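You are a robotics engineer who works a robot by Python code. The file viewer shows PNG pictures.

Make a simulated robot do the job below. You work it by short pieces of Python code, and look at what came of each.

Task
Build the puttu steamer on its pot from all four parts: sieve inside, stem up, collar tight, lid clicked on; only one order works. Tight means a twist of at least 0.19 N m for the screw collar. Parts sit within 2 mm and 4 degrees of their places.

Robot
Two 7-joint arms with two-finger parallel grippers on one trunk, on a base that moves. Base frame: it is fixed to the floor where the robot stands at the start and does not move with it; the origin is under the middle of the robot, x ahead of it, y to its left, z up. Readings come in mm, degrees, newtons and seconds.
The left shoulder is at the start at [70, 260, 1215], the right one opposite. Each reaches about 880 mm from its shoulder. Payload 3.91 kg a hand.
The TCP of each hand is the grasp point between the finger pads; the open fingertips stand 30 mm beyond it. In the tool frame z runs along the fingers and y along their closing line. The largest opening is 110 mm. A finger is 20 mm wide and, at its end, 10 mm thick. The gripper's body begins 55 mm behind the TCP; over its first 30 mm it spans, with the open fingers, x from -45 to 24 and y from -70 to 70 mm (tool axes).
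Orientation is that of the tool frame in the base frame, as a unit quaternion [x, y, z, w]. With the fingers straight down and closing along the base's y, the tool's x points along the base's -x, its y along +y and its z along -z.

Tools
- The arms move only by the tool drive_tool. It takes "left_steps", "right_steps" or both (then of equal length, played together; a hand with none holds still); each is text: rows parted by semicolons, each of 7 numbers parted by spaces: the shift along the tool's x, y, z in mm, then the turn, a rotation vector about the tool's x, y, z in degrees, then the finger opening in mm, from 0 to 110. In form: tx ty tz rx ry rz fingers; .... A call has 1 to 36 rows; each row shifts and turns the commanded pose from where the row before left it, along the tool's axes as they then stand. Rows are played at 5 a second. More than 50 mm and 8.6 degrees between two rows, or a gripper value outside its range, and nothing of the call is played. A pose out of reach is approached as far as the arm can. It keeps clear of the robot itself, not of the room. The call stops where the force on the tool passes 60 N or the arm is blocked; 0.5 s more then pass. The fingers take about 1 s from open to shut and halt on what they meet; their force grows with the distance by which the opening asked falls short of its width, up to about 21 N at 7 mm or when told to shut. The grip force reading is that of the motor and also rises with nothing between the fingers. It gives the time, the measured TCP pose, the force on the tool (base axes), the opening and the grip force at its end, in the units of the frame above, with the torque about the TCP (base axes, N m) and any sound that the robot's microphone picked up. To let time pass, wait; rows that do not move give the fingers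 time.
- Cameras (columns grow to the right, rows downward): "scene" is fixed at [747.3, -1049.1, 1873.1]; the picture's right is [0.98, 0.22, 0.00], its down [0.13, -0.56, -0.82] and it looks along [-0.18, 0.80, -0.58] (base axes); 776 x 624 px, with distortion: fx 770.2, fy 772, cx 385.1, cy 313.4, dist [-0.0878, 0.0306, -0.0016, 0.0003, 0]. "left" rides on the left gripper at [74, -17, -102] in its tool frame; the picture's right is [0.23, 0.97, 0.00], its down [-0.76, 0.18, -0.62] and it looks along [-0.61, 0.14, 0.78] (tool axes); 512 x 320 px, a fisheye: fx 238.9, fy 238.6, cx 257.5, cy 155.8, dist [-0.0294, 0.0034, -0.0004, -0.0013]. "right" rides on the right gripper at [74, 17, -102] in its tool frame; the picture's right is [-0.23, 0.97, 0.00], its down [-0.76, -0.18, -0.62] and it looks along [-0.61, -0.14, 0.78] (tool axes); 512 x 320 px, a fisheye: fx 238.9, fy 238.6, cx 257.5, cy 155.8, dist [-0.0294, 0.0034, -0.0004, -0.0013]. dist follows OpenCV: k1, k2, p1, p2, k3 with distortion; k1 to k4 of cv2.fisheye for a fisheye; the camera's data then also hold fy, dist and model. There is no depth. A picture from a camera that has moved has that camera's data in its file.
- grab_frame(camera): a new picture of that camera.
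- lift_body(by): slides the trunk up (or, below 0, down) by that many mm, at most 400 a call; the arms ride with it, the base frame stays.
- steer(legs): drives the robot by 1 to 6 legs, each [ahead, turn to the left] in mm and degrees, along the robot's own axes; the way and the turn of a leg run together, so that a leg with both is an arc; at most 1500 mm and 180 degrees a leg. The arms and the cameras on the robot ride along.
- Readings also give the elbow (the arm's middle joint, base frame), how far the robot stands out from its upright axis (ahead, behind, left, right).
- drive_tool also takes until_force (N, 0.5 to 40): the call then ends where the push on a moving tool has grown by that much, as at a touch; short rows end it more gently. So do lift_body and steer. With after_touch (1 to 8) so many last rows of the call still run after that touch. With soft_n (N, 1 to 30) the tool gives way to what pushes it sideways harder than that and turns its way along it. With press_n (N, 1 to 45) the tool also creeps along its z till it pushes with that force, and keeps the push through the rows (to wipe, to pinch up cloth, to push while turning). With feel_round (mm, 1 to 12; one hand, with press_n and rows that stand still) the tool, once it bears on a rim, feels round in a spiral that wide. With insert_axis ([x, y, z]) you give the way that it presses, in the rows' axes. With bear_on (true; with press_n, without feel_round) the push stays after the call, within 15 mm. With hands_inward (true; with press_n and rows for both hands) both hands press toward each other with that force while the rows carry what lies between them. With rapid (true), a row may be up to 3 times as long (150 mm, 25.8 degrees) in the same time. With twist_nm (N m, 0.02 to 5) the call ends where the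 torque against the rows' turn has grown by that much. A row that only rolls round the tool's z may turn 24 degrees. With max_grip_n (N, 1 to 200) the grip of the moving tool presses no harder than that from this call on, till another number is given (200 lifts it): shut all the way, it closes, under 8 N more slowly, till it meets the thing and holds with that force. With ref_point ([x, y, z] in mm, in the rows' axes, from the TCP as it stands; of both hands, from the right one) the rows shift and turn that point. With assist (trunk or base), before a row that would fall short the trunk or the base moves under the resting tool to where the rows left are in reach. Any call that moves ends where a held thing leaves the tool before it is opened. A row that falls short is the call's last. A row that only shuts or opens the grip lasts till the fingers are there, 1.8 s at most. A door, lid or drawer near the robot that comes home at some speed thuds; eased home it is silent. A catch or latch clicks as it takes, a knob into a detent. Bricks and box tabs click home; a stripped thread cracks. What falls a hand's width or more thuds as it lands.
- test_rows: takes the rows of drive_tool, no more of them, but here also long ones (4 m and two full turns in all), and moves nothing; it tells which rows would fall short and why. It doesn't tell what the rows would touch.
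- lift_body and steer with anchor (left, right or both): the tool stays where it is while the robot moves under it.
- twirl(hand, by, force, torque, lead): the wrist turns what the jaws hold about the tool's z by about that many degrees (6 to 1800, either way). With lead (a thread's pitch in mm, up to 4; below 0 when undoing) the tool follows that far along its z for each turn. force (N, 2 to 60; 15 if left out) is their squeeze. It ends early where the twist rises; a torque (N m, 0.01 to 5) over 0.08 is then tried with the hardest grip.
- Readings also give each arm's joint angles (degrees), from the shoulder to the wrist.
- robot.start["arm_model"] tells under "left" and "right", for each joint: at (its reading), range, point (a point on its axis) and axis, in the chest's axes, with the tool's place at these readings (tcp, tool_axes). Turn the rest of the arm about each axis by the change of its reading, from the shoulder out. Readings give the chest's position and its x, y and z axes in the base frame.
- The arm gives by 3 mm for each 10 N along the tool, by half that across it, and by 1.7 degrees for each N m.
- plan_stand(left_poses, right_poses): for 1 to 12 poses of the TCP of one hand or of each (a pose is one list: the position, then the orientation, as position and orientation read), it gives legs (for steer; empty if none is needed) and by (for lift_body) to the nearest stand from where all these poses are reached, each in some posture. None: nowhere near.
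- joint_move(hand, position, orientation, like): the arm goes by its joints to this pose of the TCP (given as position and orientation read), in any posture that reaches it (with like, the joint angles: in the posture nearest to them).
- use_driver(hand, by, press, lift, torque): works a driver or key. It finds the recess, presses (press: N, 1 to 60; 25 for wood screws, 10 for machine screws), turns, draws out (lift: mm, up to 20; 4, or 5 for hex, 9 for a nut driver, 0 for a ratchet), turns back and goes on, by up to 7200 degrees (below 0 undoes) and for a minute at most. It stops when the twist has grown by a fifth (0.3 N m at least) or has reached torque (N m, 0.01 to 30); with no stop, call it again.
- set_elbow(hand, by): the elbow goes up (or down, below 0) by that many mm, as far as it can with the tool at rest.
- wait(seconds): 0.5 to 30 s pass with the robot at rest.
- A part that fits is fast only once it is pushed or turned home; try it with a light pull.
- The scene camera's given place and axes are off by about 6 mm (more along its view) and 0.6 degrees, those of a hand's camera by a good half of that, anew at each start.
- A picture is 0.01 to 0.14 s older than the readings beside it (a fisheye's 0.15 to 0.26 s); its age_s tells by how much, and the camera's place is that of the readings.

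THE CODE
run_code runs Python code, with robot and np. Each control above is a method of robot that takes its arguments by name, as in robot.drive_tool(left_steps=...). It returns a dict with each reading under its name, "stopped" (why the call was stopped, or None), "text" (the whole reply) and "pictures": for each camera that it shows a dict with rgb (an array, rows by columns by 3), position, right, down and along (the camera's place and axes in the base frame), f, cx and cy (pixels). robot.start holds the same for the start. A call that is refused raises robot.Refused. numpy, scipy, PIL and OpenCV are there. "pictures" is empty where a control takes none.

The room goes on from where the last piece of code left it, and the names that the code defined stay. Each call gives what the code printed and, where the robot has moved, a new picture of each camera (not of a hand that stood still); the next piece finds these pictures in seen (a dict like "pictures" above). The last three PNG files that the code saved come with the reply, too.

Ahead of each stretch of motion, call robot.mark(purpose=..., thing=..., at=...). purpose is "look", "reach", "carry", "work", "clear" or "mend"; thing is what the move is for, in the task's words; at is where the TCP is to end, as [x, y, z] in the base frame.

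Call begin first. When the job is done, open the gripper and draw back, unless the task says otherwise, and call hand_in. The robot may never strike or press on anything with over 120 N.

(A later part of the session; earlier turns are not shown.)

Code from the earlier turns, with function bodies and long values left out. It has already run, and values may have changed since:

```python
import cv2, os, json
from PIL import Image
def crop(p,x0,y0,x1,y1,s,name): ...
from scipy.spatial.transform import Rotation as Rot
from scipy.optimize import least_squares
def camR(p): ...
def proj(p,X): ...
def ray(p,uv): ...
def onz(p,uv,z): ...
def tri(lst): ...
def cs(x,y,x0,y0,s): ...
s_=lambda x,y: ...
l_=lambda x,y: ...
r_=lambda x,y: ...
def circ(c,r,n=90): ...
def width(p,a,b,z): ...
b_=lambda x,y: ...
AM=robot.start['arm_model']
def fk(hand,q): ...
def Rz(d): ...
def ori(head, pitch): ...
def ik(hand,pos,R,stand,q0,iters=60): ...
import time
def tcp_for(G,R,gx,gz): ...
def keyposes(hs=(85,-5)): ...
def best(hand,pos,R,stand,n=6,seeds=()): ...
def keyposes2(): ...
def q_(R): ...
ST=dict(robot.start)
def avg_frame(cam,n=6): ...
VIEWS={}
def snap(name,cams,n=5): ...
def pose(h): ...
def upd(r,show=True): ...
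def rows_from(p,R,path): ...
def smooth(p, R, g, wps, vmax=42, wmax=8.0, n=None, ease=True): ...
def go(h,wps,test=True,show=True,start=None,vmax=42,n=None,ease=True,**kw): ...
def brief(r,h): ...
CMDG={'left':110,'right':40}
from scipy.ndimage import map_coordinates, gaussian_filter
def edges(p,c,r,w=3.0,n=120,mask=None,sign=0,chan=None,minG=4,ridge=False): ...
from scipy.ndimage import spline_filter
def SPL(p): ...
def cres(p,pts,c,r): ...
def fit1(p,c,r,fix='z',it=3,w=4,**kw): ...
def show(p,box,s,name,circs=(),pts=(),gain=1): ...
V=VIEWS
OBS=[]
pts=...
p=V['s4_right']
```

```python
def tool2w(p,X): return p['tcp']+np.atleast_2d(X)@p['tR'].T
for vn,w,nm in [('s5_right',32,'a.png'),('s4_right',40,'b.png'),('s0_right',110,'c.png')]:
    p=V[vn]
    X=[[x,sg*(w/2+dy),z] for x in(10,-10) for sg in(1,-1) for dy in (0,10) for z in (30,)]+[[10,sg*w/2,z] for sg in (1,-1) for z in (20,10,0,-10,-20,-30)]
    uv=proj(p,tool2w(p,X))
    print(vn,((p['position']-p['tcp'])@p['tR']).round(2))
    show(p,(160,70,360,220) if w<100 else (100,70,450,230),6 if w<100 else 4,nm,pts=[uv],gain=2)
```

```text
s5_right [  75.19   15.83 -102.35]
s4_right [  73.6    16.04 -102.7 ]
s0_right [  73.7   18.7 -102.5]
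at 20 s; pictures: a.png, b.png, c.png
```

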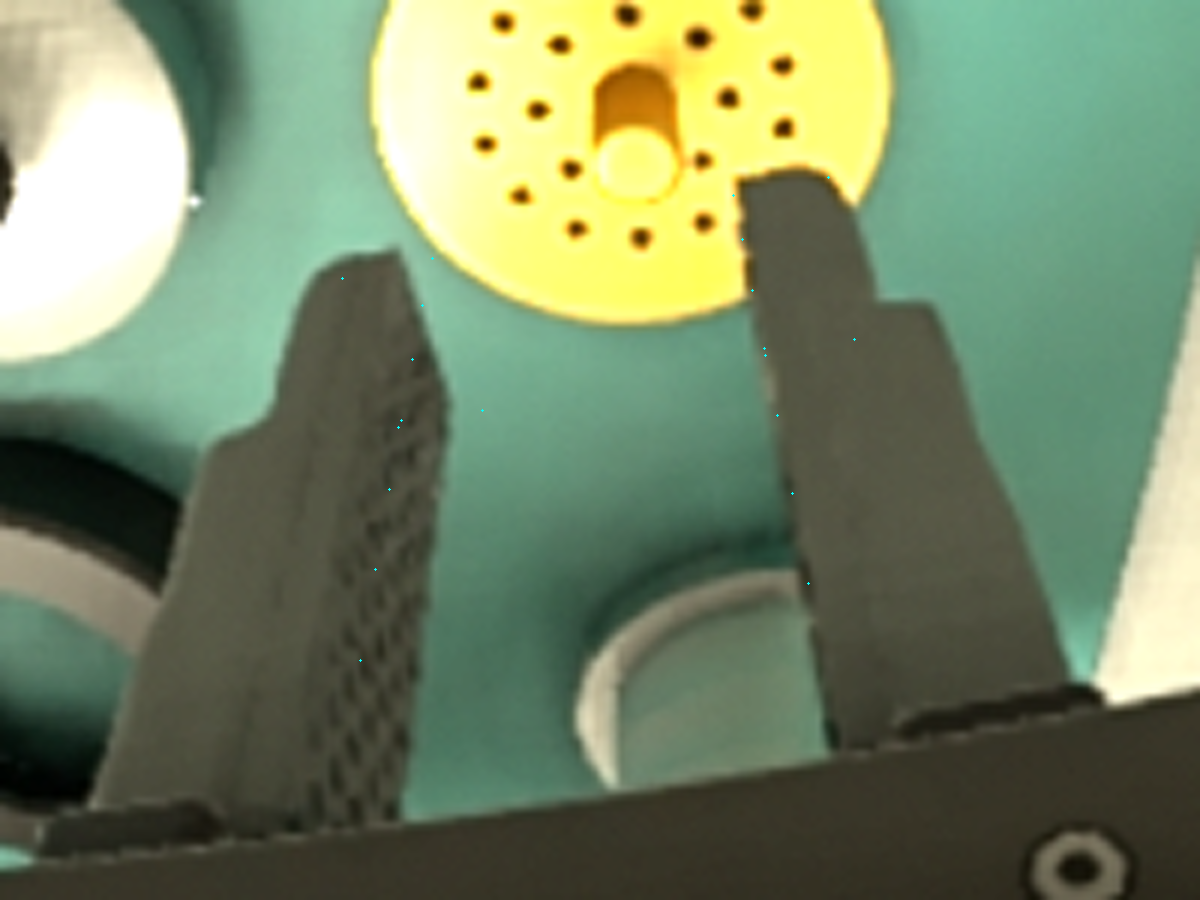

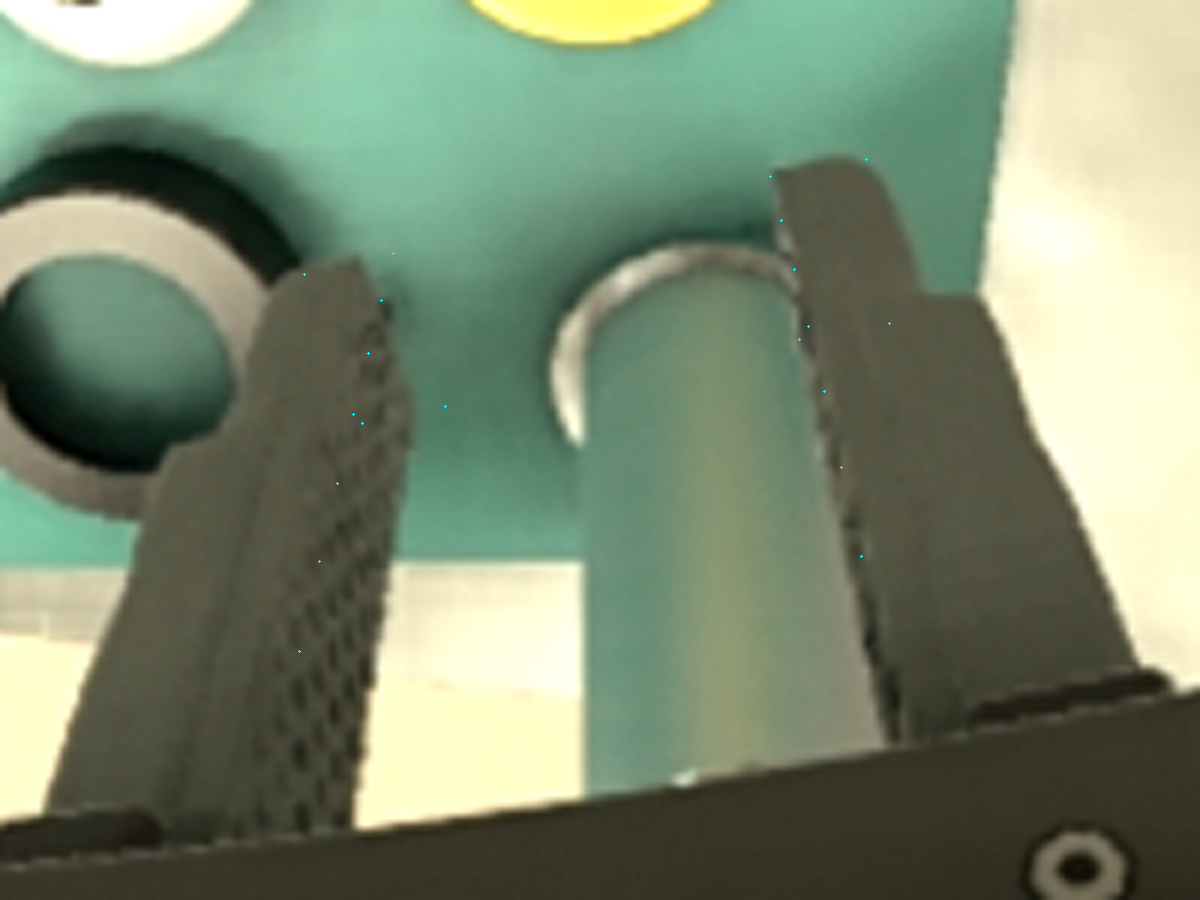

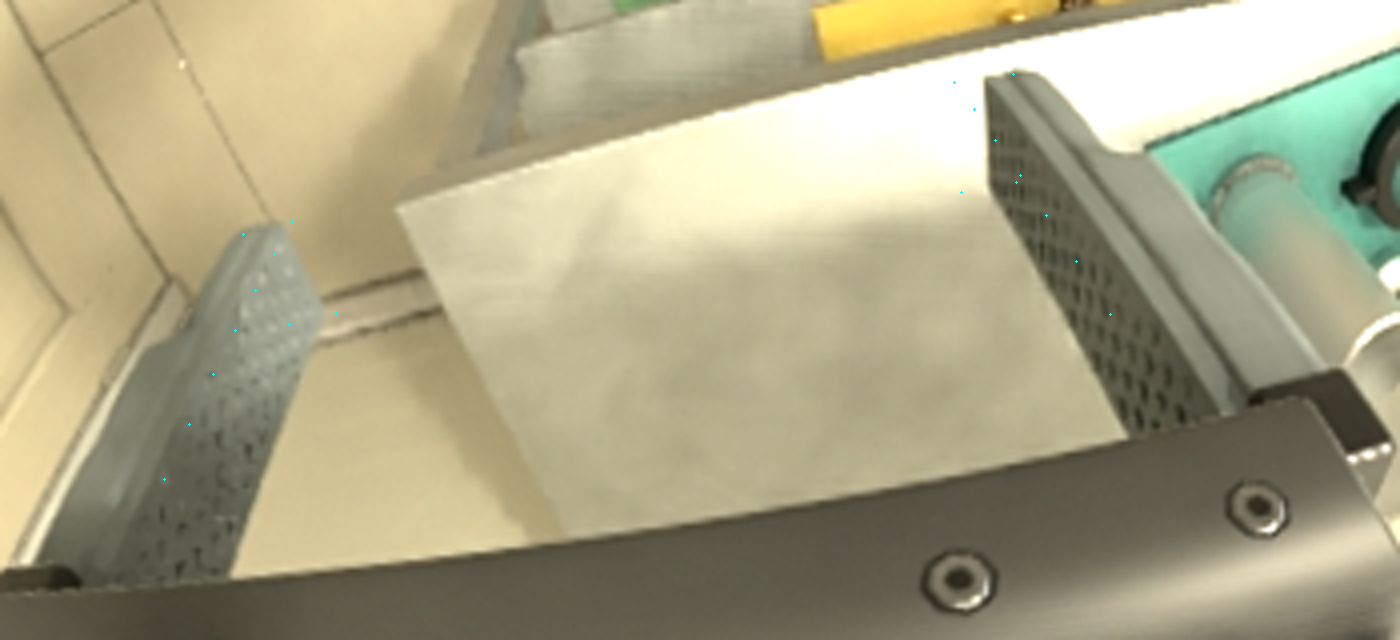

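```python
np.set_printoptions(suppress=True,precision=3,linewidth=160)
snap('s5',['left'],1)
for vn,p in V.items():
    if 'tcp' in p:
        print(vn,p['position'],p['tcp'],((p['position']-p['tcp'])@p['tR']).round(2),Rot.from_matrix(camR(p)@p['tR']).as_rotvec(degrees=True).round(2))
r=robot.grab_frame(camera='right');print(r.keys(),r['text'],{k:v for k,v in r['pictures']['right'].items() if k!='rgb'})
```

```text
s0_left [ 487.6  275.4 1252.5] [ 561.3  292.7 1150.2] [  73.7  -17.3 -102.3] [ 32.5   25.79 -73.68]
s0_right [ 326.7 -460.4 1286.7] [ 400.4 -479.1 1184.2] [  73.7   18.7 -102.5] [ 27.43  34.51 -98.81]
s1_left [ 292.7  146.7 1232.7] [ 364.5  119.8 1132.2] [  75.09  -16.45 -100.35] [ 32.63  25.86 -73.87]
s1_right [ 399.8 -366.5 1252.2] [ 329.8 -337.4 1148.8] [  74.4    17.05 -103.02] [ 27.54  34.6  -98.68]
s2_left [ 293.8  145.9 1322.2] [ 364.8  120.  1221.3] [  73.88  -16.85 -100.75] [ 32.4   25.79 -73.83]
s2_right [ 399.5 -368.2 1341. ] [ 329.  -339.  1238.5] [  74.72   16.72 -102.31] [ 27.4   34.47 -98.62]
s3_left [ 378.9  593.5 1323.4] [ 454.3  589.  1220.9] [  73.83  -16.9  -102.35] [ 32.32  25.77 -73.75]
s3_right [ 628.4  133.8 1341.4] [ 551.4  139.4 1239.6] [  76.23   14.71 -101.47] [ 27.48  34.55 -98.68]
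s4_right [ 810.9  -86.  1146.1] [ 737.6 -103.4 1043.4] [  73.6    16.04 -102.7 ] [ 27.24  34.54 -98.6 ]
s5_right [ 820.4  -82.5 1048.4] [745.1 -98.8 946.2] [  75.19   15.83 -102.35] [ 27.5   34.52 -98.84]
s5_left [ 378.8  593.6 1323.4] [ 454.2  589.1 1220.9] [  73.83  -16.9  -102.35] [ 32.33  25.78 -73.76]
dict_keys(['stopped', 'text', 'taken', 'pictures']) taken {'position': array([ 820.4,  -82.5, 1048.4]), 'right': array([ 0.2  , -0.98 , -0.006]), 'down': array([-0.764, -0.16 ,  0.625]), 'along': array([-0.614, -0.12 , -0.78 ]), 'f': 238.9, 'cx': 257.5, 'cy': 155.8, 'fy': 238.6, 'dist': array([-0.029,  0.003, -0.   , -0.001]), 'model': 'fisheye', 'age_s': 0.218}
at 20 s; pictures: none, as the robot has not moved
```

```python
MOUNT={}
for h in('left','right'):
    ps=[p for vn,p in V.items() if vn.endswith(h) and vn!='s5_left']
    MOUNT[h]=(np.array([74,17 if h=='right' else -17,-102.]),Rot.from_matrix(np.array([camR(p)@p['tR'] for p in ps])).mean().as_matrix())
    print(h,np.mean([(p['position']-p['tcp'])@p['tR'] for p in ps],0),MOUNT[h][1])
def toolpose(vn):
    # tool pose, mean of the TCP reading and the camera's reading
    p=V[vn];h=vn.split('_')[1];m,Rm=MOUNT[h]
    R2=Rot.from_matrix(camR(p).T@Rm).as_matrix()
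    R=Rot.from_matrix(np.array([R2,p['tR']])).mean().as_matrix()
    return (p['tcp']+p['position']-R@m)/2,R
ERR={'scene':np.zeros(6),'left':np.zeros(6),'right':np.zeros(6)}
VERR={}
def cam(vn,err=None,verr=None):
    p=V[vn];SPL(p);h=vn.split('_')[1];e=ERR[h] if err is None else err
    q=dict(p)
    if h=='scene':
        pos=p['position']+e[:3];Rc=Rot.from_rotvec(np.radians(e[3:])).as_matrix()@camR(p)
    else:
        if 'tp' not in p:p['tp']=toolpose(vn)
        t,R=p['tp'];ve=VERR.get(vn,np.zeros(6)) if verr is None else verr
        t=t+ve[:3];R=Rot.from_rotvec(np.radians(ve[3:])).as_matrix()@R
        m,Rm=MOUNT[h]
        pos=t+R@(m+e[:3]);Rc=Rot.from_rotvec(np.radians(e[3:])).as_matrix()@Rm@R.T
        q['tcp'],q['tR']=t,R
    q['position']=pos;q['right'],q['down'],q['along']=Rc
    return q
def hull_fit(vn,name,pix,z,box=None,**kw):
    # start from a few hand-picked rim pixels
    p=cam(vn);X=onz(p,pix,z)[:,:2]
    A=np.c_[2*X,np.ones(len(X))];s=np.linalg.lstsq(A,(X**2).sum(1),rcond=None)[0]
    c,r,pts,sd=fit1(p,[s[0],s[1],z],np.sqrt(s[2]+s[0]**2+s[1]**2),w=2,**kw)
    print(vn,name,c.round(1),round(r,2),len(pts),round(sd,2))
    OBS[:]=[o for o in OBS if (o[0],o[1])!=(vn,name)]+[(vn,name,pts)]
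    return pts
t3=lambda l:[cs(x,y,0,0,3) for x,y in l]
A=[];B=[]
A.append(hull_fit('s5_right','sieve',t3([(668,255),(795,138),(925,255),(795,372)]),860,chan=[1,0,-.6],sign=-1,mask=lambda uv,a:not(uv[0]>280 and uv[1]>95)))
A.append(hull_fit('s5_right','lid',t3([(360,270),(455,173),(575,300),(490,391)]),874,chan=[1,-.5,0],sign=-1,mask=lambda uv,a:not(uv[0]<153 and uv[1]>108)))
A.append(hull_fit('s5_right','knobtop',t3([(392,330),(424,299),(458,335),(428,369)]),897,sign=-1))
A.append(hull_fit('s5_right','stemtop',t3([(778,292),(797,274),(817,292),(797,310)]),882,sign=-1))
A.append(hull_fit('s5_right','colO',t3([(376,525),(455,470),(552,505),(440,607)]),880,mask=lambda uv,a:uv[0]<165 or (uv[0]<180 and uv[1]<180)))
A.append(hull_fit('s5_right','colI',t3([(414,545),(470,505),(540,530),(490,610)]),880,sign=1,mask=lambda uv,a:uv[0]<172))
B.append(hull_fit('s4_right','lid',t3([(461,160),(540,82),(622,160),(545,242)]),874,chan=[1,-.5,0],sign=-1))
B.append(hull_fit('s4_right','knobtop',t3([(494,182),(519,156),(545,182),(520,208)]),897,sign=-1))
B.append(hull_fit('s4_right','stemtop',t3([(763,161),(776,148),(789,161),(776,174)]),882,sign=-1))
B.append(hull_fit('s4_right','colO',t3([(444,380),(525,306),(610,350),(540,469)]),880,mask=lambda uv,a:uv[0]<180 or (uv[0]<200 and uv[1]<120)))
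B.append(hull_fit('s4_right','colI',t3([(475,385),(530,336),(596,385),(545,444)]),880,sign=1,mask=lambda uv,a:uv[0]<184 or (uv[0]<196 and uv[1]<130)))
show(cam('s5_right'),(100,30,330,220),5,'a.png',pts=A,gain=1.3)
show(cam('s4_right'),(130,10,330,170),6,'b.png',pts=B,gain=1.3)
show(cam('s2_left'),(155,95,320,200),7,'c.png')
```

```text
left [  74.125  -16.877 -101.436] [[ 0.227  0.974  0.   ]
 [-0.762  0.178 -0.623]
 [-0.607  0.141  0.782]]
right [  74.64    16.508 -102.392] [[-0.226  0.974 -0.   ]
 [-0.762 -0.177 -0.623]
 [-0.607 -0.141  0.782]]
s5_right sieve [ 746.4 -103.4  860. ] 36.07 101 0.16
s5_right lid [728.7 -10.4 874. ] 34.22 99 0.13
s5_right knobtop [726.5  -9.2 897. ] 9.81 120 0.16
s5_right stemtop [ 746.7 -103.2  882. ] 4.85 115 0.16
s5_right colO [621.9 -15.5 880. ] 44.63 54 0.19
s5_right colI [621.6 -16.1 880. ] 30.37 72 0.16
s4_right lid [730.6 -10.4 874. ] 33.84 120 0.13
s4_right knobtop [729.4  -9.7 897. ] 9.6 120 0.14
s4_right stemtop [ 748.4 -101.8  882. ] 4.71 109 0.26
s4_right colO [624.6 -15.9 880. ] 44.38 70 0.24
s4_right colI [624.5 -15.9 880. ] 29.94 86 0.15
at 20 s; pictures: a.png, b.png, c.png
```

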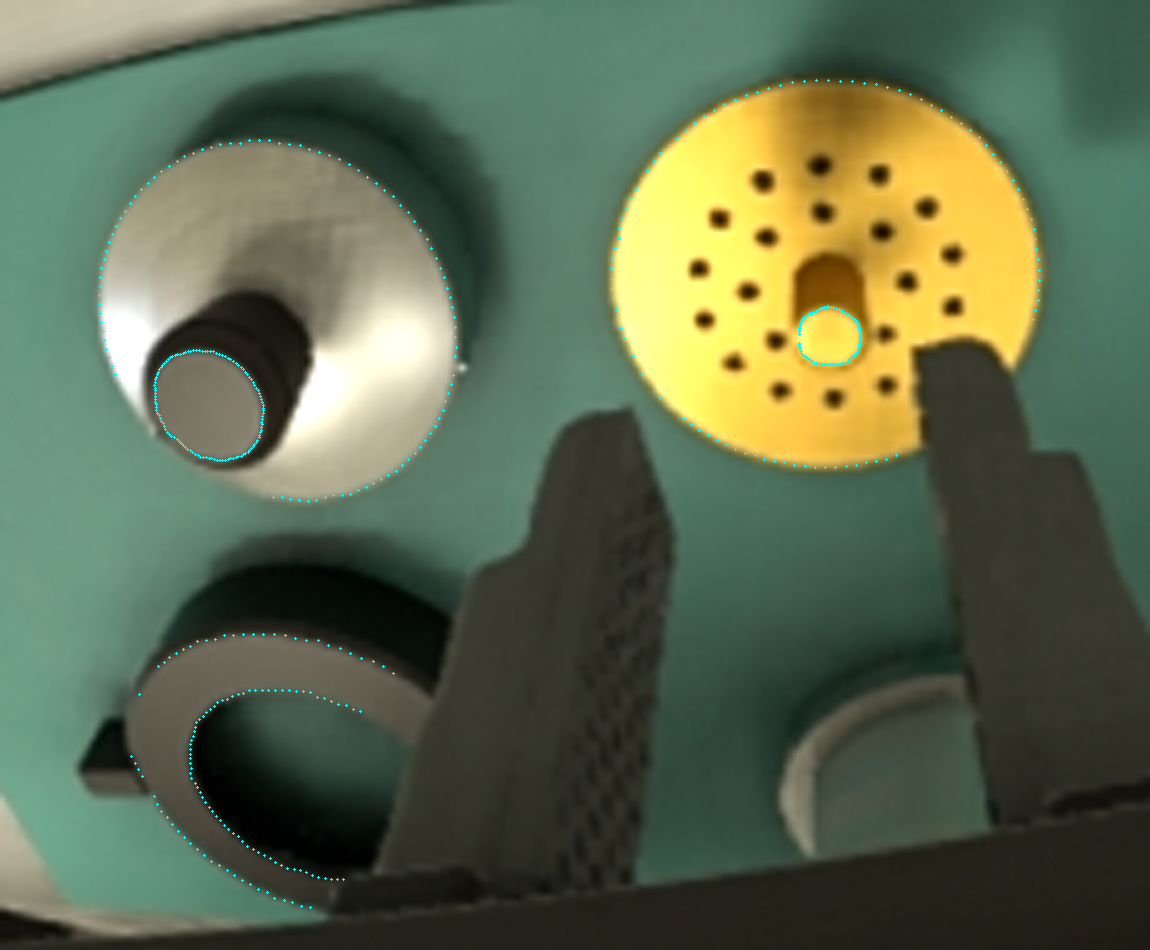

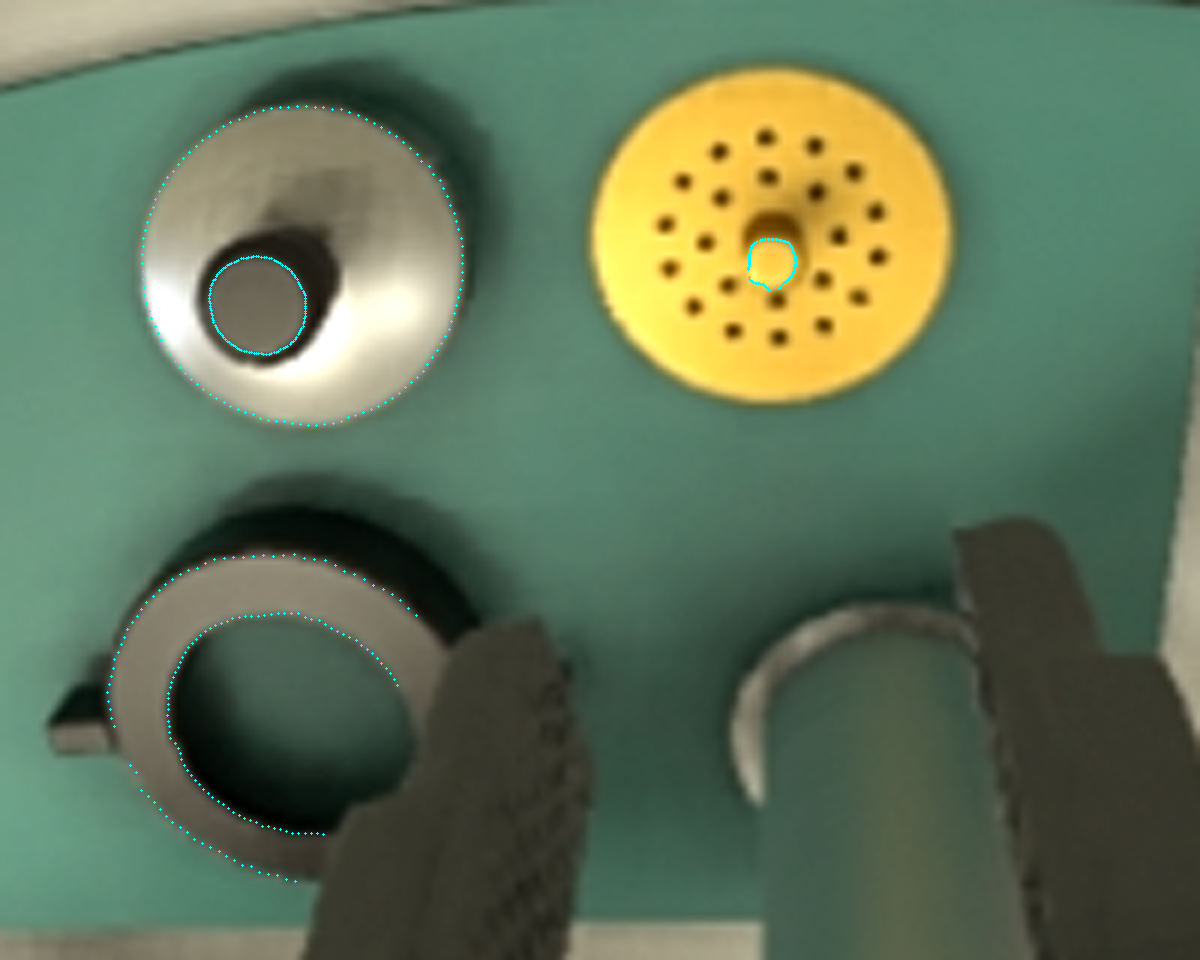

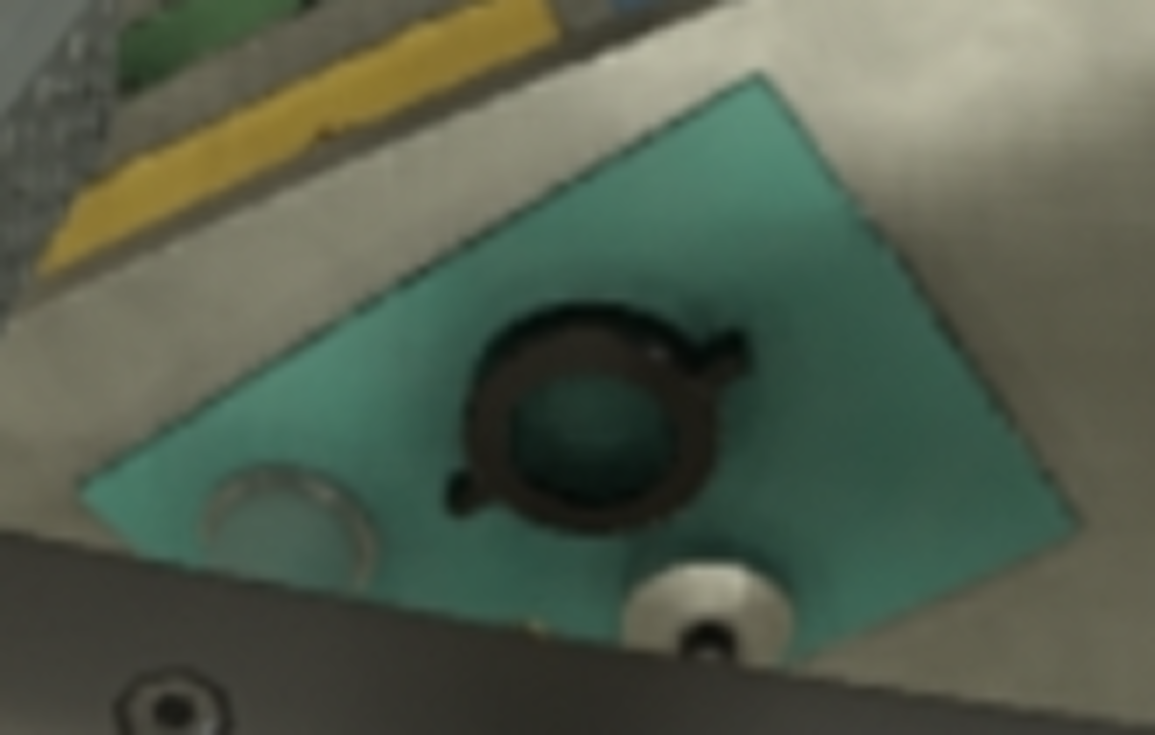

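```python
PTS=[('s0_scene','m1',s_(84,108)),('s0_left','m1',l_(848,18)),('s0_right','m1',r_(655,128)),('s2_left','m1',cs(760,75,155,95,7)),
('s0_scene','m2',s_(117,875)),('s0_left','m2',l_(207,262)),('s0_right','m2',r_(100,345)),('s2_left','m2',cs(80,493,155,95,7)),
('s0_scene','m3',s_(941,862)),('s0_left','m3',l_(355,750)),('s4_right','m3',cs(1219,70,130,0,6)),('s5_right','m3',cs(1115,98,0,0,3)),
('s0_scene','m4',s_(776,99)),('s0_right','m4',r_(632,525)),('s2_left','m4',cs(1080,525,155,95,7)),('s4_right','m4',cs(271,113,0,0,3)),('s5_right','m4',cs(145,208,0,0,3)),
('s4_right','m1',cs(385,493,0,0,3)),('s3_right','m1',np.array([289.5,43.5])),
('s0_scene','stemtop',s_(720,565)),('s0_left','stemtop',l_(408,648)),('s0_scene','knobtop',s_(699,303)),('s0_left','knobtop',l_(553,655))]
# fingertip corners: view, side, x sign, opening, pixel
FT=[('s5_right',1,1,32,cs(738,181,160,70,6)),('s5_right',-1,1,32,cs(398,247,160,70,6)),('s5_right',-1,-1,32,cs(450,400,160,70,6)),
('s4_right',1,1,40,cs(773,170,160,70,6)),('s4_right',-1,1,40,cs(359,256,160,70,6)),('s4_right',-1,-1,40,cs(413,400,160,70,6)),
('s0_right',1,1,110,cs(985,76,100,70,4)),('s0_right',1,-1,110,cs(989,187,100,70,4)),('s0_right',-1,1,110,cs(277,222,100,70,4)),('s0_right',-1,-1,110,cs(323,308,100,70,4)),
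('s0_left',1,1,110,cs(407,263,270,80,6)),('s0_left',1,-1,110,cs(347,398,270,80,6)),('s0_left',-1,1,110,l_(1036,540)),('s0_left',-1,-1,110,l_(1028,700))]
hull_fit('s0_scene','lid',[s_(580,355),s_(690,441),s_(804,368),s_(760,298)],868,chan=[1,-.5,0],sign=-1,mask=lambda uv,a:not(488<uv[0]<504 and uv[1]<435))
hull_fit('s0_left','lid',[l_(516,600),l_(580,537),l_(660,635),l_(610,704)],868,chan=[1,-.5,0],sign=-1,mask=lambda uv,a:not(uv[0]<97 and uv[1]>103))
hull_fit('s0_scene','tubetop',[s_(246,312),s_(350,244),s_(456,316),s_(350,386)],1002,ridge=True)
hull_fit('s0_right','tubetop',[r_(405,665),r_(480,595),r_(510,625),r_(440,620)],1002,ridge=True,mask=lambda uv,a:uv[1]<157)
CIR={'sieve':[746,-103,862,35.5],'lid':[728,-10,876,34],'knobtop':[728,-10,897,9.8],'stemtop':[746,-103,884,4.8],'colO':[622,-16,880,44.5],'colI':[622,-16,880,30],'tubetop':[640,-150,1008,28]}
PT={'m1':[518,80,858],'m2':[593,-228,858],'m3':[815,-175,858],'m4':[740,130,858]}
FP=np.array([2.,10,30])
def solve(ties=(),verbose=True):
    global FP
    cn=list(CIR);pn=list(PT);vs=sorted({o[0] for o in OBS+PTS if not o[0].endswith('scene')})
    x0=np.r_[ERR['scene'],ERR['left'],ERR['right'],FP,np.ravel([CIR[k] for k in cn]),np.ravel([PT[k] for k in pn]),np.ravel([VERR.get(v,np.zeros(6)) for v in vs])]
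    def un(x):
        E={'scene':x[:6],'left':x[6:12],'right':x[12:18]};i=21
        C=dict(zip(cn,x[i:i+4*len(cn)].reshape(-1,4)));i+=4*len(cn)
        Q=dict(zip(pn,x[i:i+3*len(pn)].reshape(-1,3)));i+=3*len(pn)
        return E,x[18:21],C,Q,dict(zip(vs,x[i:].reshape(-1,6)))
    sub=[(vn,k,pts[::max(1,len(pts)//24)]) for vn,k,pts in OBS if k in CIR and len(pts)>5]
    allv={o[0] for o in OBS+PTS+FT}
    def f(x,rep=False):
        E,fp,C,Q,VE=un(x);cm={vn:cam(vn,E[vn.split('_')[1]],VE.get(vn,np.zeros(6))) for vn in allv}
        r=[E['scene']/[6,6,6,.5,.5,.5],E['left']/[2.5,2.5,2.5,.3,.3,.3],E['right']/[2.5,2.5,2.5,.3,.3,.3],(fp-[2,10,30])/[1,.7,.7]]
        r+=[VE[v]/[.55,.55,.55,.08,.08,.08] for v in vs]
        for vn,k,pts in sub:
            e=cres(cm[vn],pts,C[k][:3],C[k][3]);r.append(e/0.6)
            if rep and np.sqrt(np.mean(e**2))>0.3:print('  c',vn,k,np.sqrt(np.mean(e**2)).round(2))
        for vn,k,uv in PTS:
            e=proj(cm[vn],Q[k] if k in Q else C[k][:3])[0]-uv;r.append(e/0.5)
            if rep and abs(e).max()>0.8:print('  p',vn,k,e.round(1))
        for vn,sg,sx,w,uv in FT:
            e=proj(cm[vn],tool2w(cm[vn],[sx*fp[1],sg*(w/2+fp[0]),fp[2]]))[0]-uv;r.append(e/0.6)
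            if rep and abs(e).max()>0.8:print('  f',vn,sg,sx,e.round(1))
        for a,b in ties: r.append((C[a][:2]-C[b][:2])/0.2)
        r.append([(C['colO'][2]-C['colI'][2])/0.3]+[(Q[k][2]-Q['m1'][2])/0.3 for k in('m2','m3','m4')])
        return np.concatenate(r)
    o=least_squares(f,x0,loss='soft_l1',f_scale=2.0,max_nfev=12)
    sd=np.sqrt(np.diag(np.linalg.pinv(o.jac.T@o.jac)))
    E,FP,C,Q,VE=un(o.x);sE,_,sC,sQ,_=un(sd)
    ERR.update(E);CIR.update(C);PT.update(Q);VERR.update(VE)
    if verbose:
        f(o.x,True)
        for k in E:print(k,E[k].round(2),sE[k].round(2))
        print('finger',FP)
        for k in C:print(k,C[k].round(2),sC[k].round(1))
        for k in Q:print(k,Q[k].round(1))
TIES=[('sieve','stemtop'),('lid','knobtop'),('colO','colI')]
t0=time.time();solve(TIES);print(time.time()-t0)
print(cam('s5_right')['tcp'],VERR['s5_right'])
```

```text
s0_scene lid [718.9 -15.  868. ] 33.66 102 0.11
s0_left lid [726.1 -13.7 868. ] 33.34 94 0.12
s0_scene tubetop [ 631.1 -154.3 1002. ] 27.25 120 0.07
s0_right tubetop [ 644.  -144.3 1002. ] 27.69 46 0.18
  p s0_right m4 [-1.  -0.3]
  p s4_right m1 [ 1.1 -0.1]
  p s0_left knobtop [-1.   0.6]
  f s4_right -1 -1 [-0.1  1.1]
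  f s0_left 1 1 [2.9 0.5]
  f s0_left 1 -1 [ 2.5 -0.1]
  f s0_left -1 -1 [ 0.3 -0.9]
scene [ 0.93  2.66 -1.12 -0.13 -0.31 -0.07] [4.55 3.37 4.24 0.16 0.18 0.19]
left [ 0.82  0.74 -2.44  0.37  0.16 -0.01] [0.75 0.51 1.2  0.15 0.11 0.11]
right [-3.06 -0.68  4.69  0.33 -0.18  0.15] [0.59 0.32 1.02 0.14 0.1  0.1 ]
finger [ 1.259  9.548 29.304]
sieve [ 744.82 -103.83  860.95   34.99] [0.5 0.4 1.3 0.1]
lid [726.85 -13.46 873.48  33.4 ] [0.5 0.5 1.2 0.1]
knobtop [726.71 -13.49 898.73   9.38] [0.6 0.5 1.2 0.1]
stemtop [ 744.78 -103.74  881.14    4.69] [0.5 0.4 1.3 0.1]
colO [621.76 -19.09 879.18  44.08] [1.  0.6 1.5 0.3]
colI [621.76 -19.12 879.17  29.74] [1.  0.6 1.5 0.2]
tubetop [ 638.53 -152.85 1007.06   27.16] [0.8 1.3 1.4 0.2]
m1 [519.2  79.1 856.6]
m2 [ 593.1 -230.4  856.6]
m3 [ 815.2 -177.5  856.6]
m4 [740.1 131.4 856.6]
15.660788536071777
[745.539 -97.839 945.841] [ 0.147  0.184 -0.544 -0.009 -0.007  0.006]
at 20 s; pictures: none, as the robot has not moved
```

```python
c5=cam('s5_right')
CMD={'right':(c5['tcp'].copy(),c5['tR'].copy())}
def mv(h,wps,**kw):
    r=go(h,wps,start=CMD[h],**kw)
    if r is not None:
        CMD[h]=(np.array(wps[-1][0],float),wps[-1][1]) if not r['stopped'] else pose(h)
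    return r
robot.mark(purpose='reach',thing='sieve',at=[744.8,-103.8,895])
mv('right',[([744.8,-103.8,915],ori(25,90),28),([744.8,-103.8,895],ori(25,90),26)],vmax=15)
snap('s6',['right'],4)
p=cam('s6_right');print(p['tcp'])
c,r,pts,sd=fit1(p,CIR['sieve'][:3],35,chan=[1,0,-.6],sign=-1);print(c,r,len(pts),sd,(c-p['tcp'])@p['tR'])
show(p,(160,40,360,220),5,'a.png',circs=[(CIR['sieve'][:3],35),(CIR['stemtop'][:3],5.5)],pts=[pts],gain=1.3)
```

```text
NOT RUN 6 right hand would fall short: row 4, 5, 6 (row 4: joint 1 at its end (1 is at the shoulder); short by 9.0 mm and 0.0 degrees; another posture of the arm reaches the last pose; with assist the robot looks for a place from which the rows are in reach)
[745.392 -98.024 946.386]
[ 744.433 -104.113  860.947] 35.119087607771476 108 0.14073640383456365 [-3.364  5.774 85.4  ]
at 20 s; pictures: scene, a.png
```

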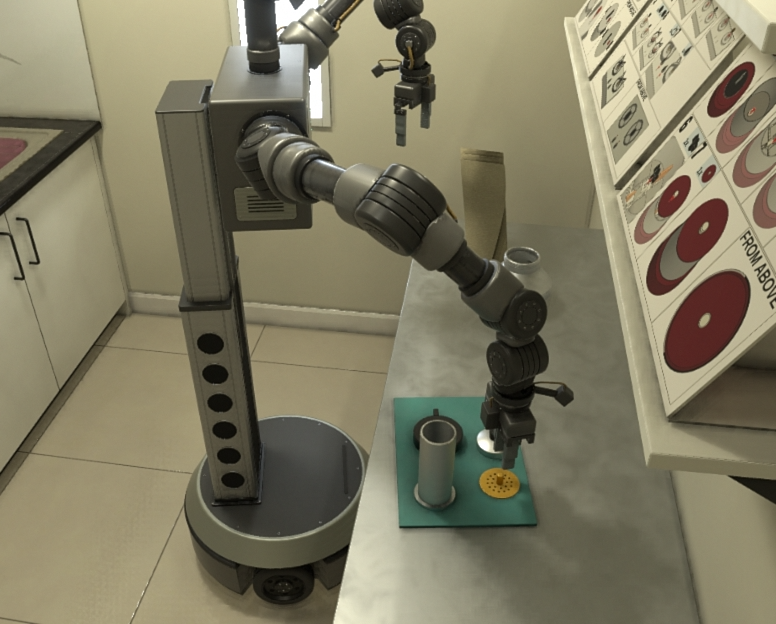

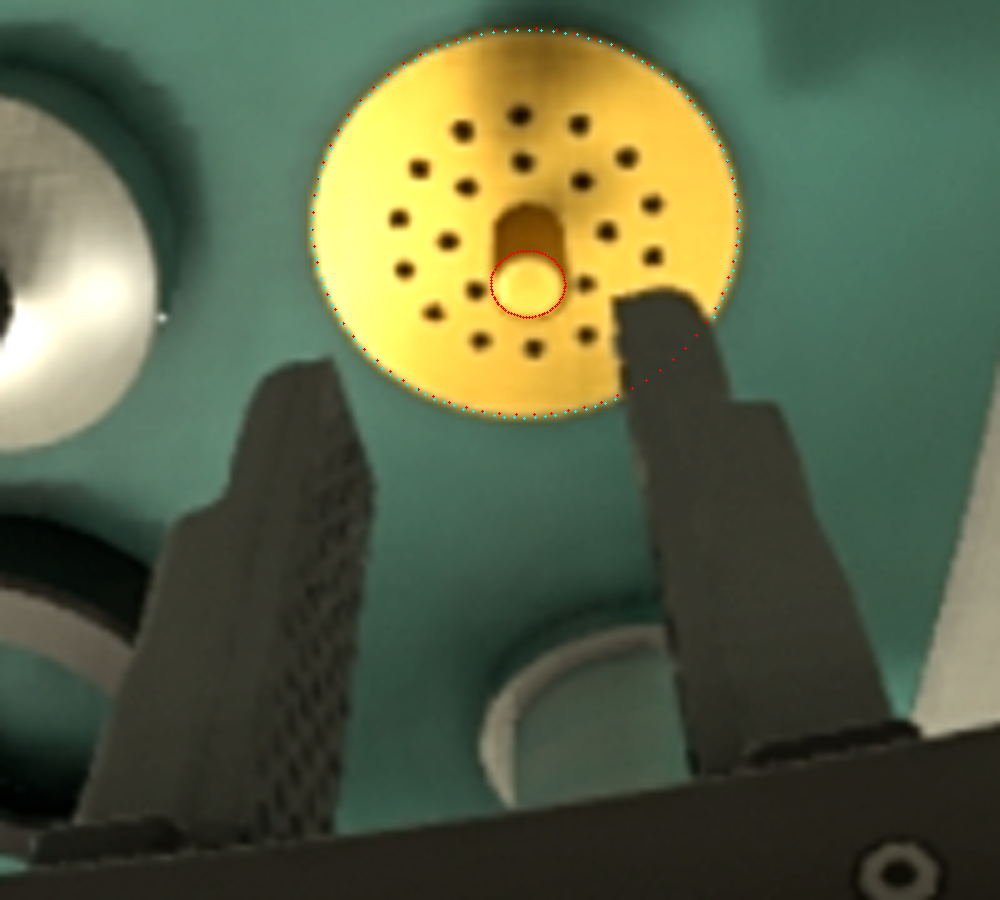

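```python
del V['s6_right']
def tst(h,wps,start=None,long=False):
    p,R=start or CMD[h]
    path=wps if long else smooth(p,R,30,wps)
    return robot.test_rows(**{h+'_steps':rows_from(p,R,path)})['text']
print(tst('right',[([745,-100,1060],ori(25,90),30),([700,150,1070],ori(35,90),30),([719,463,1060],ori(45,90),30)]))
print(tst('right',[([745,-100,1060],ori(25,90),30),([560,0,1100],ori(35,90),30),([719,463,1060],ori(45,90),30)]))
print(tst('right',[([745,-100,1080],ori(25,90),30),([500,-100,1080],ori(35,90),30),([500,200,1080],ori(35,90),30),([719,463,1060],ori(45,90),30)],long=True))
stand=(139.7,368,16.6,1305)
def arm(h,q,stand):
    t,T,pts,axs=fk(h,q);B=Rz(stand[2]);o=np.array([stand[0],stand[1],stand[3]])
    return B@t+o,B@T,pts@B.T+o
q0=np.array(ST['right_joint angles']);print(arm('right',q0,stand)[0])
o=best('right',[719,463,1060],ori(45,90),stand,8,seeds=[[100,-4,-112,67,-74,19,-49]]);q1=o[1];print(o[0],q1)
qa,e,_=ik('right',[745,-100,1060],ori(25,90),stand,q0);print(qa,e)
for s in np.linspace(0,1,9):
    t,T,pts=arm('right',qa+(q1-qa)*s,stand);print(round(s,2),t.round(),T[:,2].round(2),pts[3].round(),pts[4].round())
```

```text
right hand would fall short: row 15, 16, 17, 18, 19, 20, 21 (row 15: joint 1, 2 at its end (1 is at the shoulder); short by 18.0 mm and 1.0 degrees; another posture of the arm reaches the last pose; with assist the robot looks for a place from which the rows are in reach)
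right hand would fall short: row 21, 22, 23, 24, 25, 26 (row 21: joint 1, 2 at its end (1 is at the shoulder); short by 19.0 mm and 0.0 degrees; another posture of the arm reaches the last pose; with assist the robot looks for a place from which the rows are in reach)
right hand would fall short: row 3, 4 (row 3: joint 4 at its end (1 is at the shoulder); short by 233.0 mm and 0.0 degrees; another posture of the arm reaches the last pose; with assist the robot looks for a place from which the rows are in reach)
[ 745.908 -100.626  946.124]
9.581466868833317 [ 102.244    4.812 -110.165   75.505  -74.419   16.557  -47.599]
[-42.335 122.662   8.22   88.04  -51.644  24.754 -76.729] 0.04335728014476398
0.0 [ 745. -100. 1060.] [ 0.  0. -1.] [ 527. -118. 1438.] [ 725.  -74. 1320.]
0.12 [ 686. -175. 1030.] [ 0.03  0.12 -0.99] [ 456. -186. 1396.] [ 665. -177. 1292.]
0.25 [ 641. -159.  952.] [ 0.02  0.31 -0.95] [ 418. -215. 1312.] [ 628. -211. 1209.]
0.38 [633. -61. 877.] [-0.04  0.51 -0.86] [ 428. -201. 1219.] [ 636. -170. 1117.]
0.5 [650.  84. 845.] [-0.16  0.63 -0.76] [ 482. -144. 1151.] [ 682.  -64. 1062.]
0.62 [668. 232. 864.] [-0.31  0.63 -0.71] [ 558.  -58. 1134.] [ 735.   80. 1069.]
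0.75 [678. 351. 914.] [-0.39  0.49 -0.78] [ 626.   45. 1176.] [ 763.  230. 1134.]
0.88 [690. 426. 979.] [-0.3   0.26 -0.92] [ 658.  150. 1265.] [ 749.  362. 1229.]
1.0 [ 719.  463. 1060.] [ 0.  0. -1.] [ 639.  243. 1375.] [ 697.  464. 1324.]
at 20 s; pictures: scene
```

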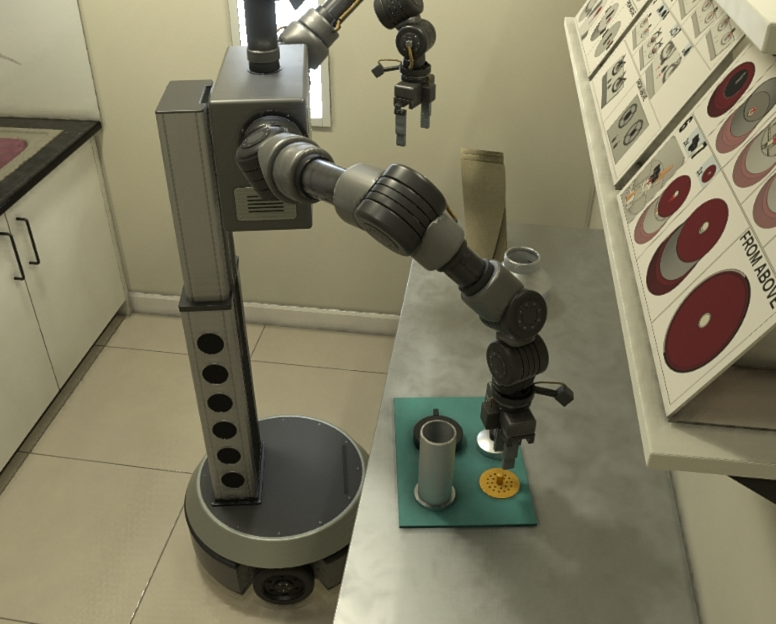

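```python
def postures(h,pos,R,stand,q0,step=4,n=60):
    # self-motion family through q0
    rg=np.array(AM[h]['range']);q,e,_=ik(h,pos,R,stand,q0)
    if e>1:return []
    out=[q]
    for sg in(1,-1):
        qq=q.copy();prev=None
        for i in range(n):
            t,T,pts,axs=fk(h,qq);J=np.r_[np.cross(axs,t-pts).T,axs.T*200]
            nv=np.linalg.svd(J)[2][-1]
            if prev is None: nv*=sg*np.sign(nv[0] or 1)
            elif nv@prev<0: nv=-nv
            prev=nv;q2=qq+nv*step
            if (q2<rg[:,0]+3).any() or (q2>rg[:,1]-3).any():break
            qq,e,_=ik(h,pos,R,stand,q2,10)
            if e>1:break
            out.append(qq) if sg>0 else out.insert(0,qq)
    return out
def jpath(qa,qb,stand,n=13):
    T=[arm('right',qa+(qb-qa)*s,stand) for s in np.linspace(0,1,n)]
    P_=np.array([t[0] for t in T]);a,b=P_[0],P_[-1];d=b-a
    u=np.clip((P_-a)@d/max(d@d,1e-6),0,1);dev=np.linalg.norm(P_-a-np.outer(u,d),axis=1).max()
    return dev,min(a[2],b[2])-P_[:,2].min(),max(np.degrees(np.arccos(-t[1][2,2])) for t in T),max(t[2][4][0] for t in T),P_
stand=(139.7,368,16.6,1256)
t0=time.time()
for Pa in [(620,-20,1070),(560,20,1080),(560,-20,1130),(500,0,1100)]:
    fa=postures('right',Pa,ori(30,90),stand,[-35,125,10,110,-52,24,-60],step=8)
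    print(Pa,len(fa),fa[0].round(),fa[-1].round())
    qa0=ik('right',Pa,ori(30,90),stand,[-35,125,10,110,-52,24,-60])[0];print(' natural',qa0.round())
    for Pb in [Pa,(600,100,1080),(620,250,1080)]:
        fb=postures('right',Pb,ori(35,90),stand,[110,40,-110,110,-60,20,-50],step=10)
        for nm,FA in(('nat',[qa0]),('any',fa[::3])):
            res=[(jpath(a,b,stand,7)[:4],a,b) for a in FA for b in fb[::2]]
            if res:
                m=min(res,key=lambda r:r[0][0]+r[0][1]);print('   ',Pb,nm,np.round(m[0]),m[1].round(),m[2].round())
print(time.time()-t0)
```

```text
(620, -20, 1070) 11 [-20. 108.  21. 124. -81.  14. -62.] [-20. 143. -21. 126. -25.  18. -58.]
 natural [-14. 120.   0. 125. -61.  16. -61.]
code21:24: RuntimeWarning: invalid value encountered in arccos
  return dev,min(a[2],b[2])-P_[:,2].min(),max(np.degrees(np.arccos(-t[1][2,2])) for t in T),max(t[2][4][0] for t in T),P_
    (600, 100, 1080) nat [ 84.  65.  nan 602.] [-14. 120.   0. 125. -61.  16. -61.] [ 128.   63. -117.  137.  -83.   16.  -38.]
    (600, 100, 1080) any [ 71.  57.  nan 604.] [-20. 108.  21. 124. -81.  14. -62.] [ 128.   63. -117.  137.  -83.   16.  -38.]
    (620, 250, 1080) nat [ 94.  82.  nan 629.] [-14. 120.   0. 125. -61.  16. -61.] [ 114.   39. -104.  128.  -79.   15.  -20.]
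    (620, 250, 1080) any [ 85.  75.  nan 632.] [-20. 108.  21. 124. -81.  14. -62.] [ 114.   39. -104.  128.  -79.   15.  -20.]
(560, 20, 1080) 8 [-10. 114.  12. 141. -72.  15. -45.] [-12. 140. -16. 140. -33.  12. -49.]
 natural [ -9. 121.   3. 141. -62.  14. -46.]
    (600, 100, 1080) nat [ 74.  61.  22. 579.] [ -9. 121.   3. 141. -62.  14. -46.] [ 128.   63. -117.  137.  -83.   16.  -38.]
    (600, 100, 1080) any [ 69.  57.  nan 580.] [-10. 114.  12. 141. -72.  15. -45.] [ 128.   63. -117.  137.  -83.   16.  -38.]
    (620, 250, 1080) nat [ 78.  73.  30. 617.] [ -9. 121.   3. 141. -62.  14. -46.] [ 114.   39. -104.  128.  -79.   15.  -20.]
    (620, 250, 1080) any [ 74.  69.  nan 615.] [-10. 114.  12. 141. -72.  15. -45.] [ 114.   39. -104.  128.  -79.   15.  -20.]
(560, -20, 1130) 8 [  0. 141. -22. 135. -39.  23. -58.] [  8. 114.   3. 136. -80.  24. -57.]
 natural [  8. 122.  -5. 135. -69.  24. -57.]
    (600, 100, 1080) nat [ 73.  47.  nan 581.] [  8. 122.  -5. 135. -69.  24. -57.] [ 128.   63. -117.  137.  -83.   16.  -38.]
    (600, 100, 1080) any [ 68.  44.  nan 581.] [  8. 118.  -1. 135. -74.  24. -57.] [ 128.   63. -117.  137.  -83.   16.  -38.]
    (620, 250, 1080) nat [ 76.  52.  nan 618.] [  8. 122.  -5. 135. -69.  24. -57.] [ 131.   32. -131.  129.  -56.   17.  -19.]
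    (620, 250, 1080) any [ 73.  49.  nan 618.] [  8. 118.  -1. 135. -74.  24. -57.] [ 131.   32. -131.  129.  -56.   17.  -19.]
Traceback (most recent call last):
  File "code21", line 29, in <module>
    print(Pa,len(fa),fa[0].round(),fa[-1].round())
                     ~~^^^
IndexError: list index out of range
at 20 s; pictures: none, as the robot has not moved
```

```python
import warnings;warnings.filterwarnings('ignore')
t0=time.time()
FB={Pb:postures('right',Pb,ori(40,90),stand,[110,40,-110,110,-60,20,-50],step=10) for Pb in [(600,150,1060),(620,250,1060),(650,320,1060),(600,250,1040)]}
for Pa in [(640,-60,1100),(620,-40,1130),(600,-40,1160)]:
    qa0=ik('right',Pa,ori(28,90),stand,[-35,125,10,110,-52,24,-60])[0];print(Pa,' natural',qa0.round())
    for Pb,fb in FB.items():
        res=[(jpath(qa0,b,stand,9)[:4],b) for b in fb]
        m=min(res,key=lambda r:r[0][0]*.3+r[0][1]);print('   ',Pb,np.round(m[0]),m[1].round())
print(time.time()-t0)
```

```text
(640, -60, 1100)  natural [ -9. 121.  -3. 116. -64.  22. -69.]
    (600, 150, 1060) [ 94.  67.  nan 618.] [ 121.   55. -116.  137.  -77.   12.  -34.]
    (620, 250, 1060) [104.  80.  nan 641.] [ 112.   39. -106.  128.  -78.   12.  -25.]
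    (650, 320, 1060) [118.  92.  nan 669.] [ 125.   21. -131.  117.  -53.   18.  -24.]
    (600, 250, 1040) [102.  67.  nan 627.] [ 110.   39. -106.  133.  -77.    9.  -20.]
(620, -40, 1130)  natural [ -3. 123.  -2. 121. -67.  25. -64.]
    (600, 150, 1060) [ 90.  53.  nan 600.] [ 121.   55. -116.  137.  -77.   12.  -34.]
    (620, 250, 1060) [100.  61.  nan 635.] [ 112.   39. -106.  128.  -78.   12.  -25.]
    (650, 320, 1060) [106.  67.  nan 661.] [ 131.   15. -143.  117.  -39.   20.  -21.]
    (600, 250, 1040) [ 98.  48.  nan 622.] [ 110.   39. -106.  133.  -77.    9.  -20.]
(600, -40, 1160)  natural [  3. 125.  -3. 124. -69.  29. -64.]
    (600, 150, 1060) [ 88.  42.  nan 597.] [ 121.   55. -116.  137.  -77.   12.  -34.]
    (620, 250, 1060) [ 91.  48.  nan 631.] [ 132.   29. -139.  129.  -49.   14.  -24.]
    (650, 320, 1060) [ 97.  49.  nan 660.] [ 131.   15. -143.  117.  -39.   20.  -21.]
    (600, 250, 1040) [ 85.  35.  nan 621.] [ 130.   28. -139.  133.  -47.    9.  -21.]
0.2583951950073242
at 20 s; pictures: none, as the robot has not moved
```

```python
robot.mark(purpose='reach',thing='sieve',at=[744.8,-103.8,895])
r=upd(robot.lift_body(by=-50),False);brief(r,'right');print(r['chest position'])
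snap('s6',['right'],4)
p=cam('s6_right');print(p['tcp'])
c,r,pts,sd=fit1(p,CIR['sieve'][:3],35,chan=[1,0,-.6],sign=-1);print(c,r,len(pts),sd,(c-p['tcp'])@p['tR'])
c2,r,pts,sd=fit1(p,c,35,fix='r',chan=[1,0,-.6],sign=-1);print(c2,r,len(pts),sd,(c2-p['tcp'])@p['tR'])
show(p,(160,40,360,220),5,'a.png',circs=[(CIR['sieve'][:3],35),(CIR['stemtop'][:3],5.5)],pts=[pts],gain=1.3)
```

```text
t 20.9 stopped: None | pos [743.4 -99.1 896.3] head 24.7 pitch 90.0 ytilt -0.47
  F [-0.8, 1.5, -0.2] M [0.01, -0.01, -0.02] w 32.0 gf 0.1 q [-63.9, 121.2, 15.6, 82.5, -39.6, 19.4, -74.4] elbow [560.3, -109.3, 1317.6]
[139.3, 370.0, 1255.4]
[744.564 -98.161 896.339]
[ 743.069 -103.766  860.947] 35.27859447125682 86 0.16531275151066097 [-3.721  4.711 35.358]
[ 743.651 -103.605  861.989] 35 86 0.16925494217749018 [-3.124  4.801 34.315]
at 21 s; pictures: scene, right, left, a.png
```

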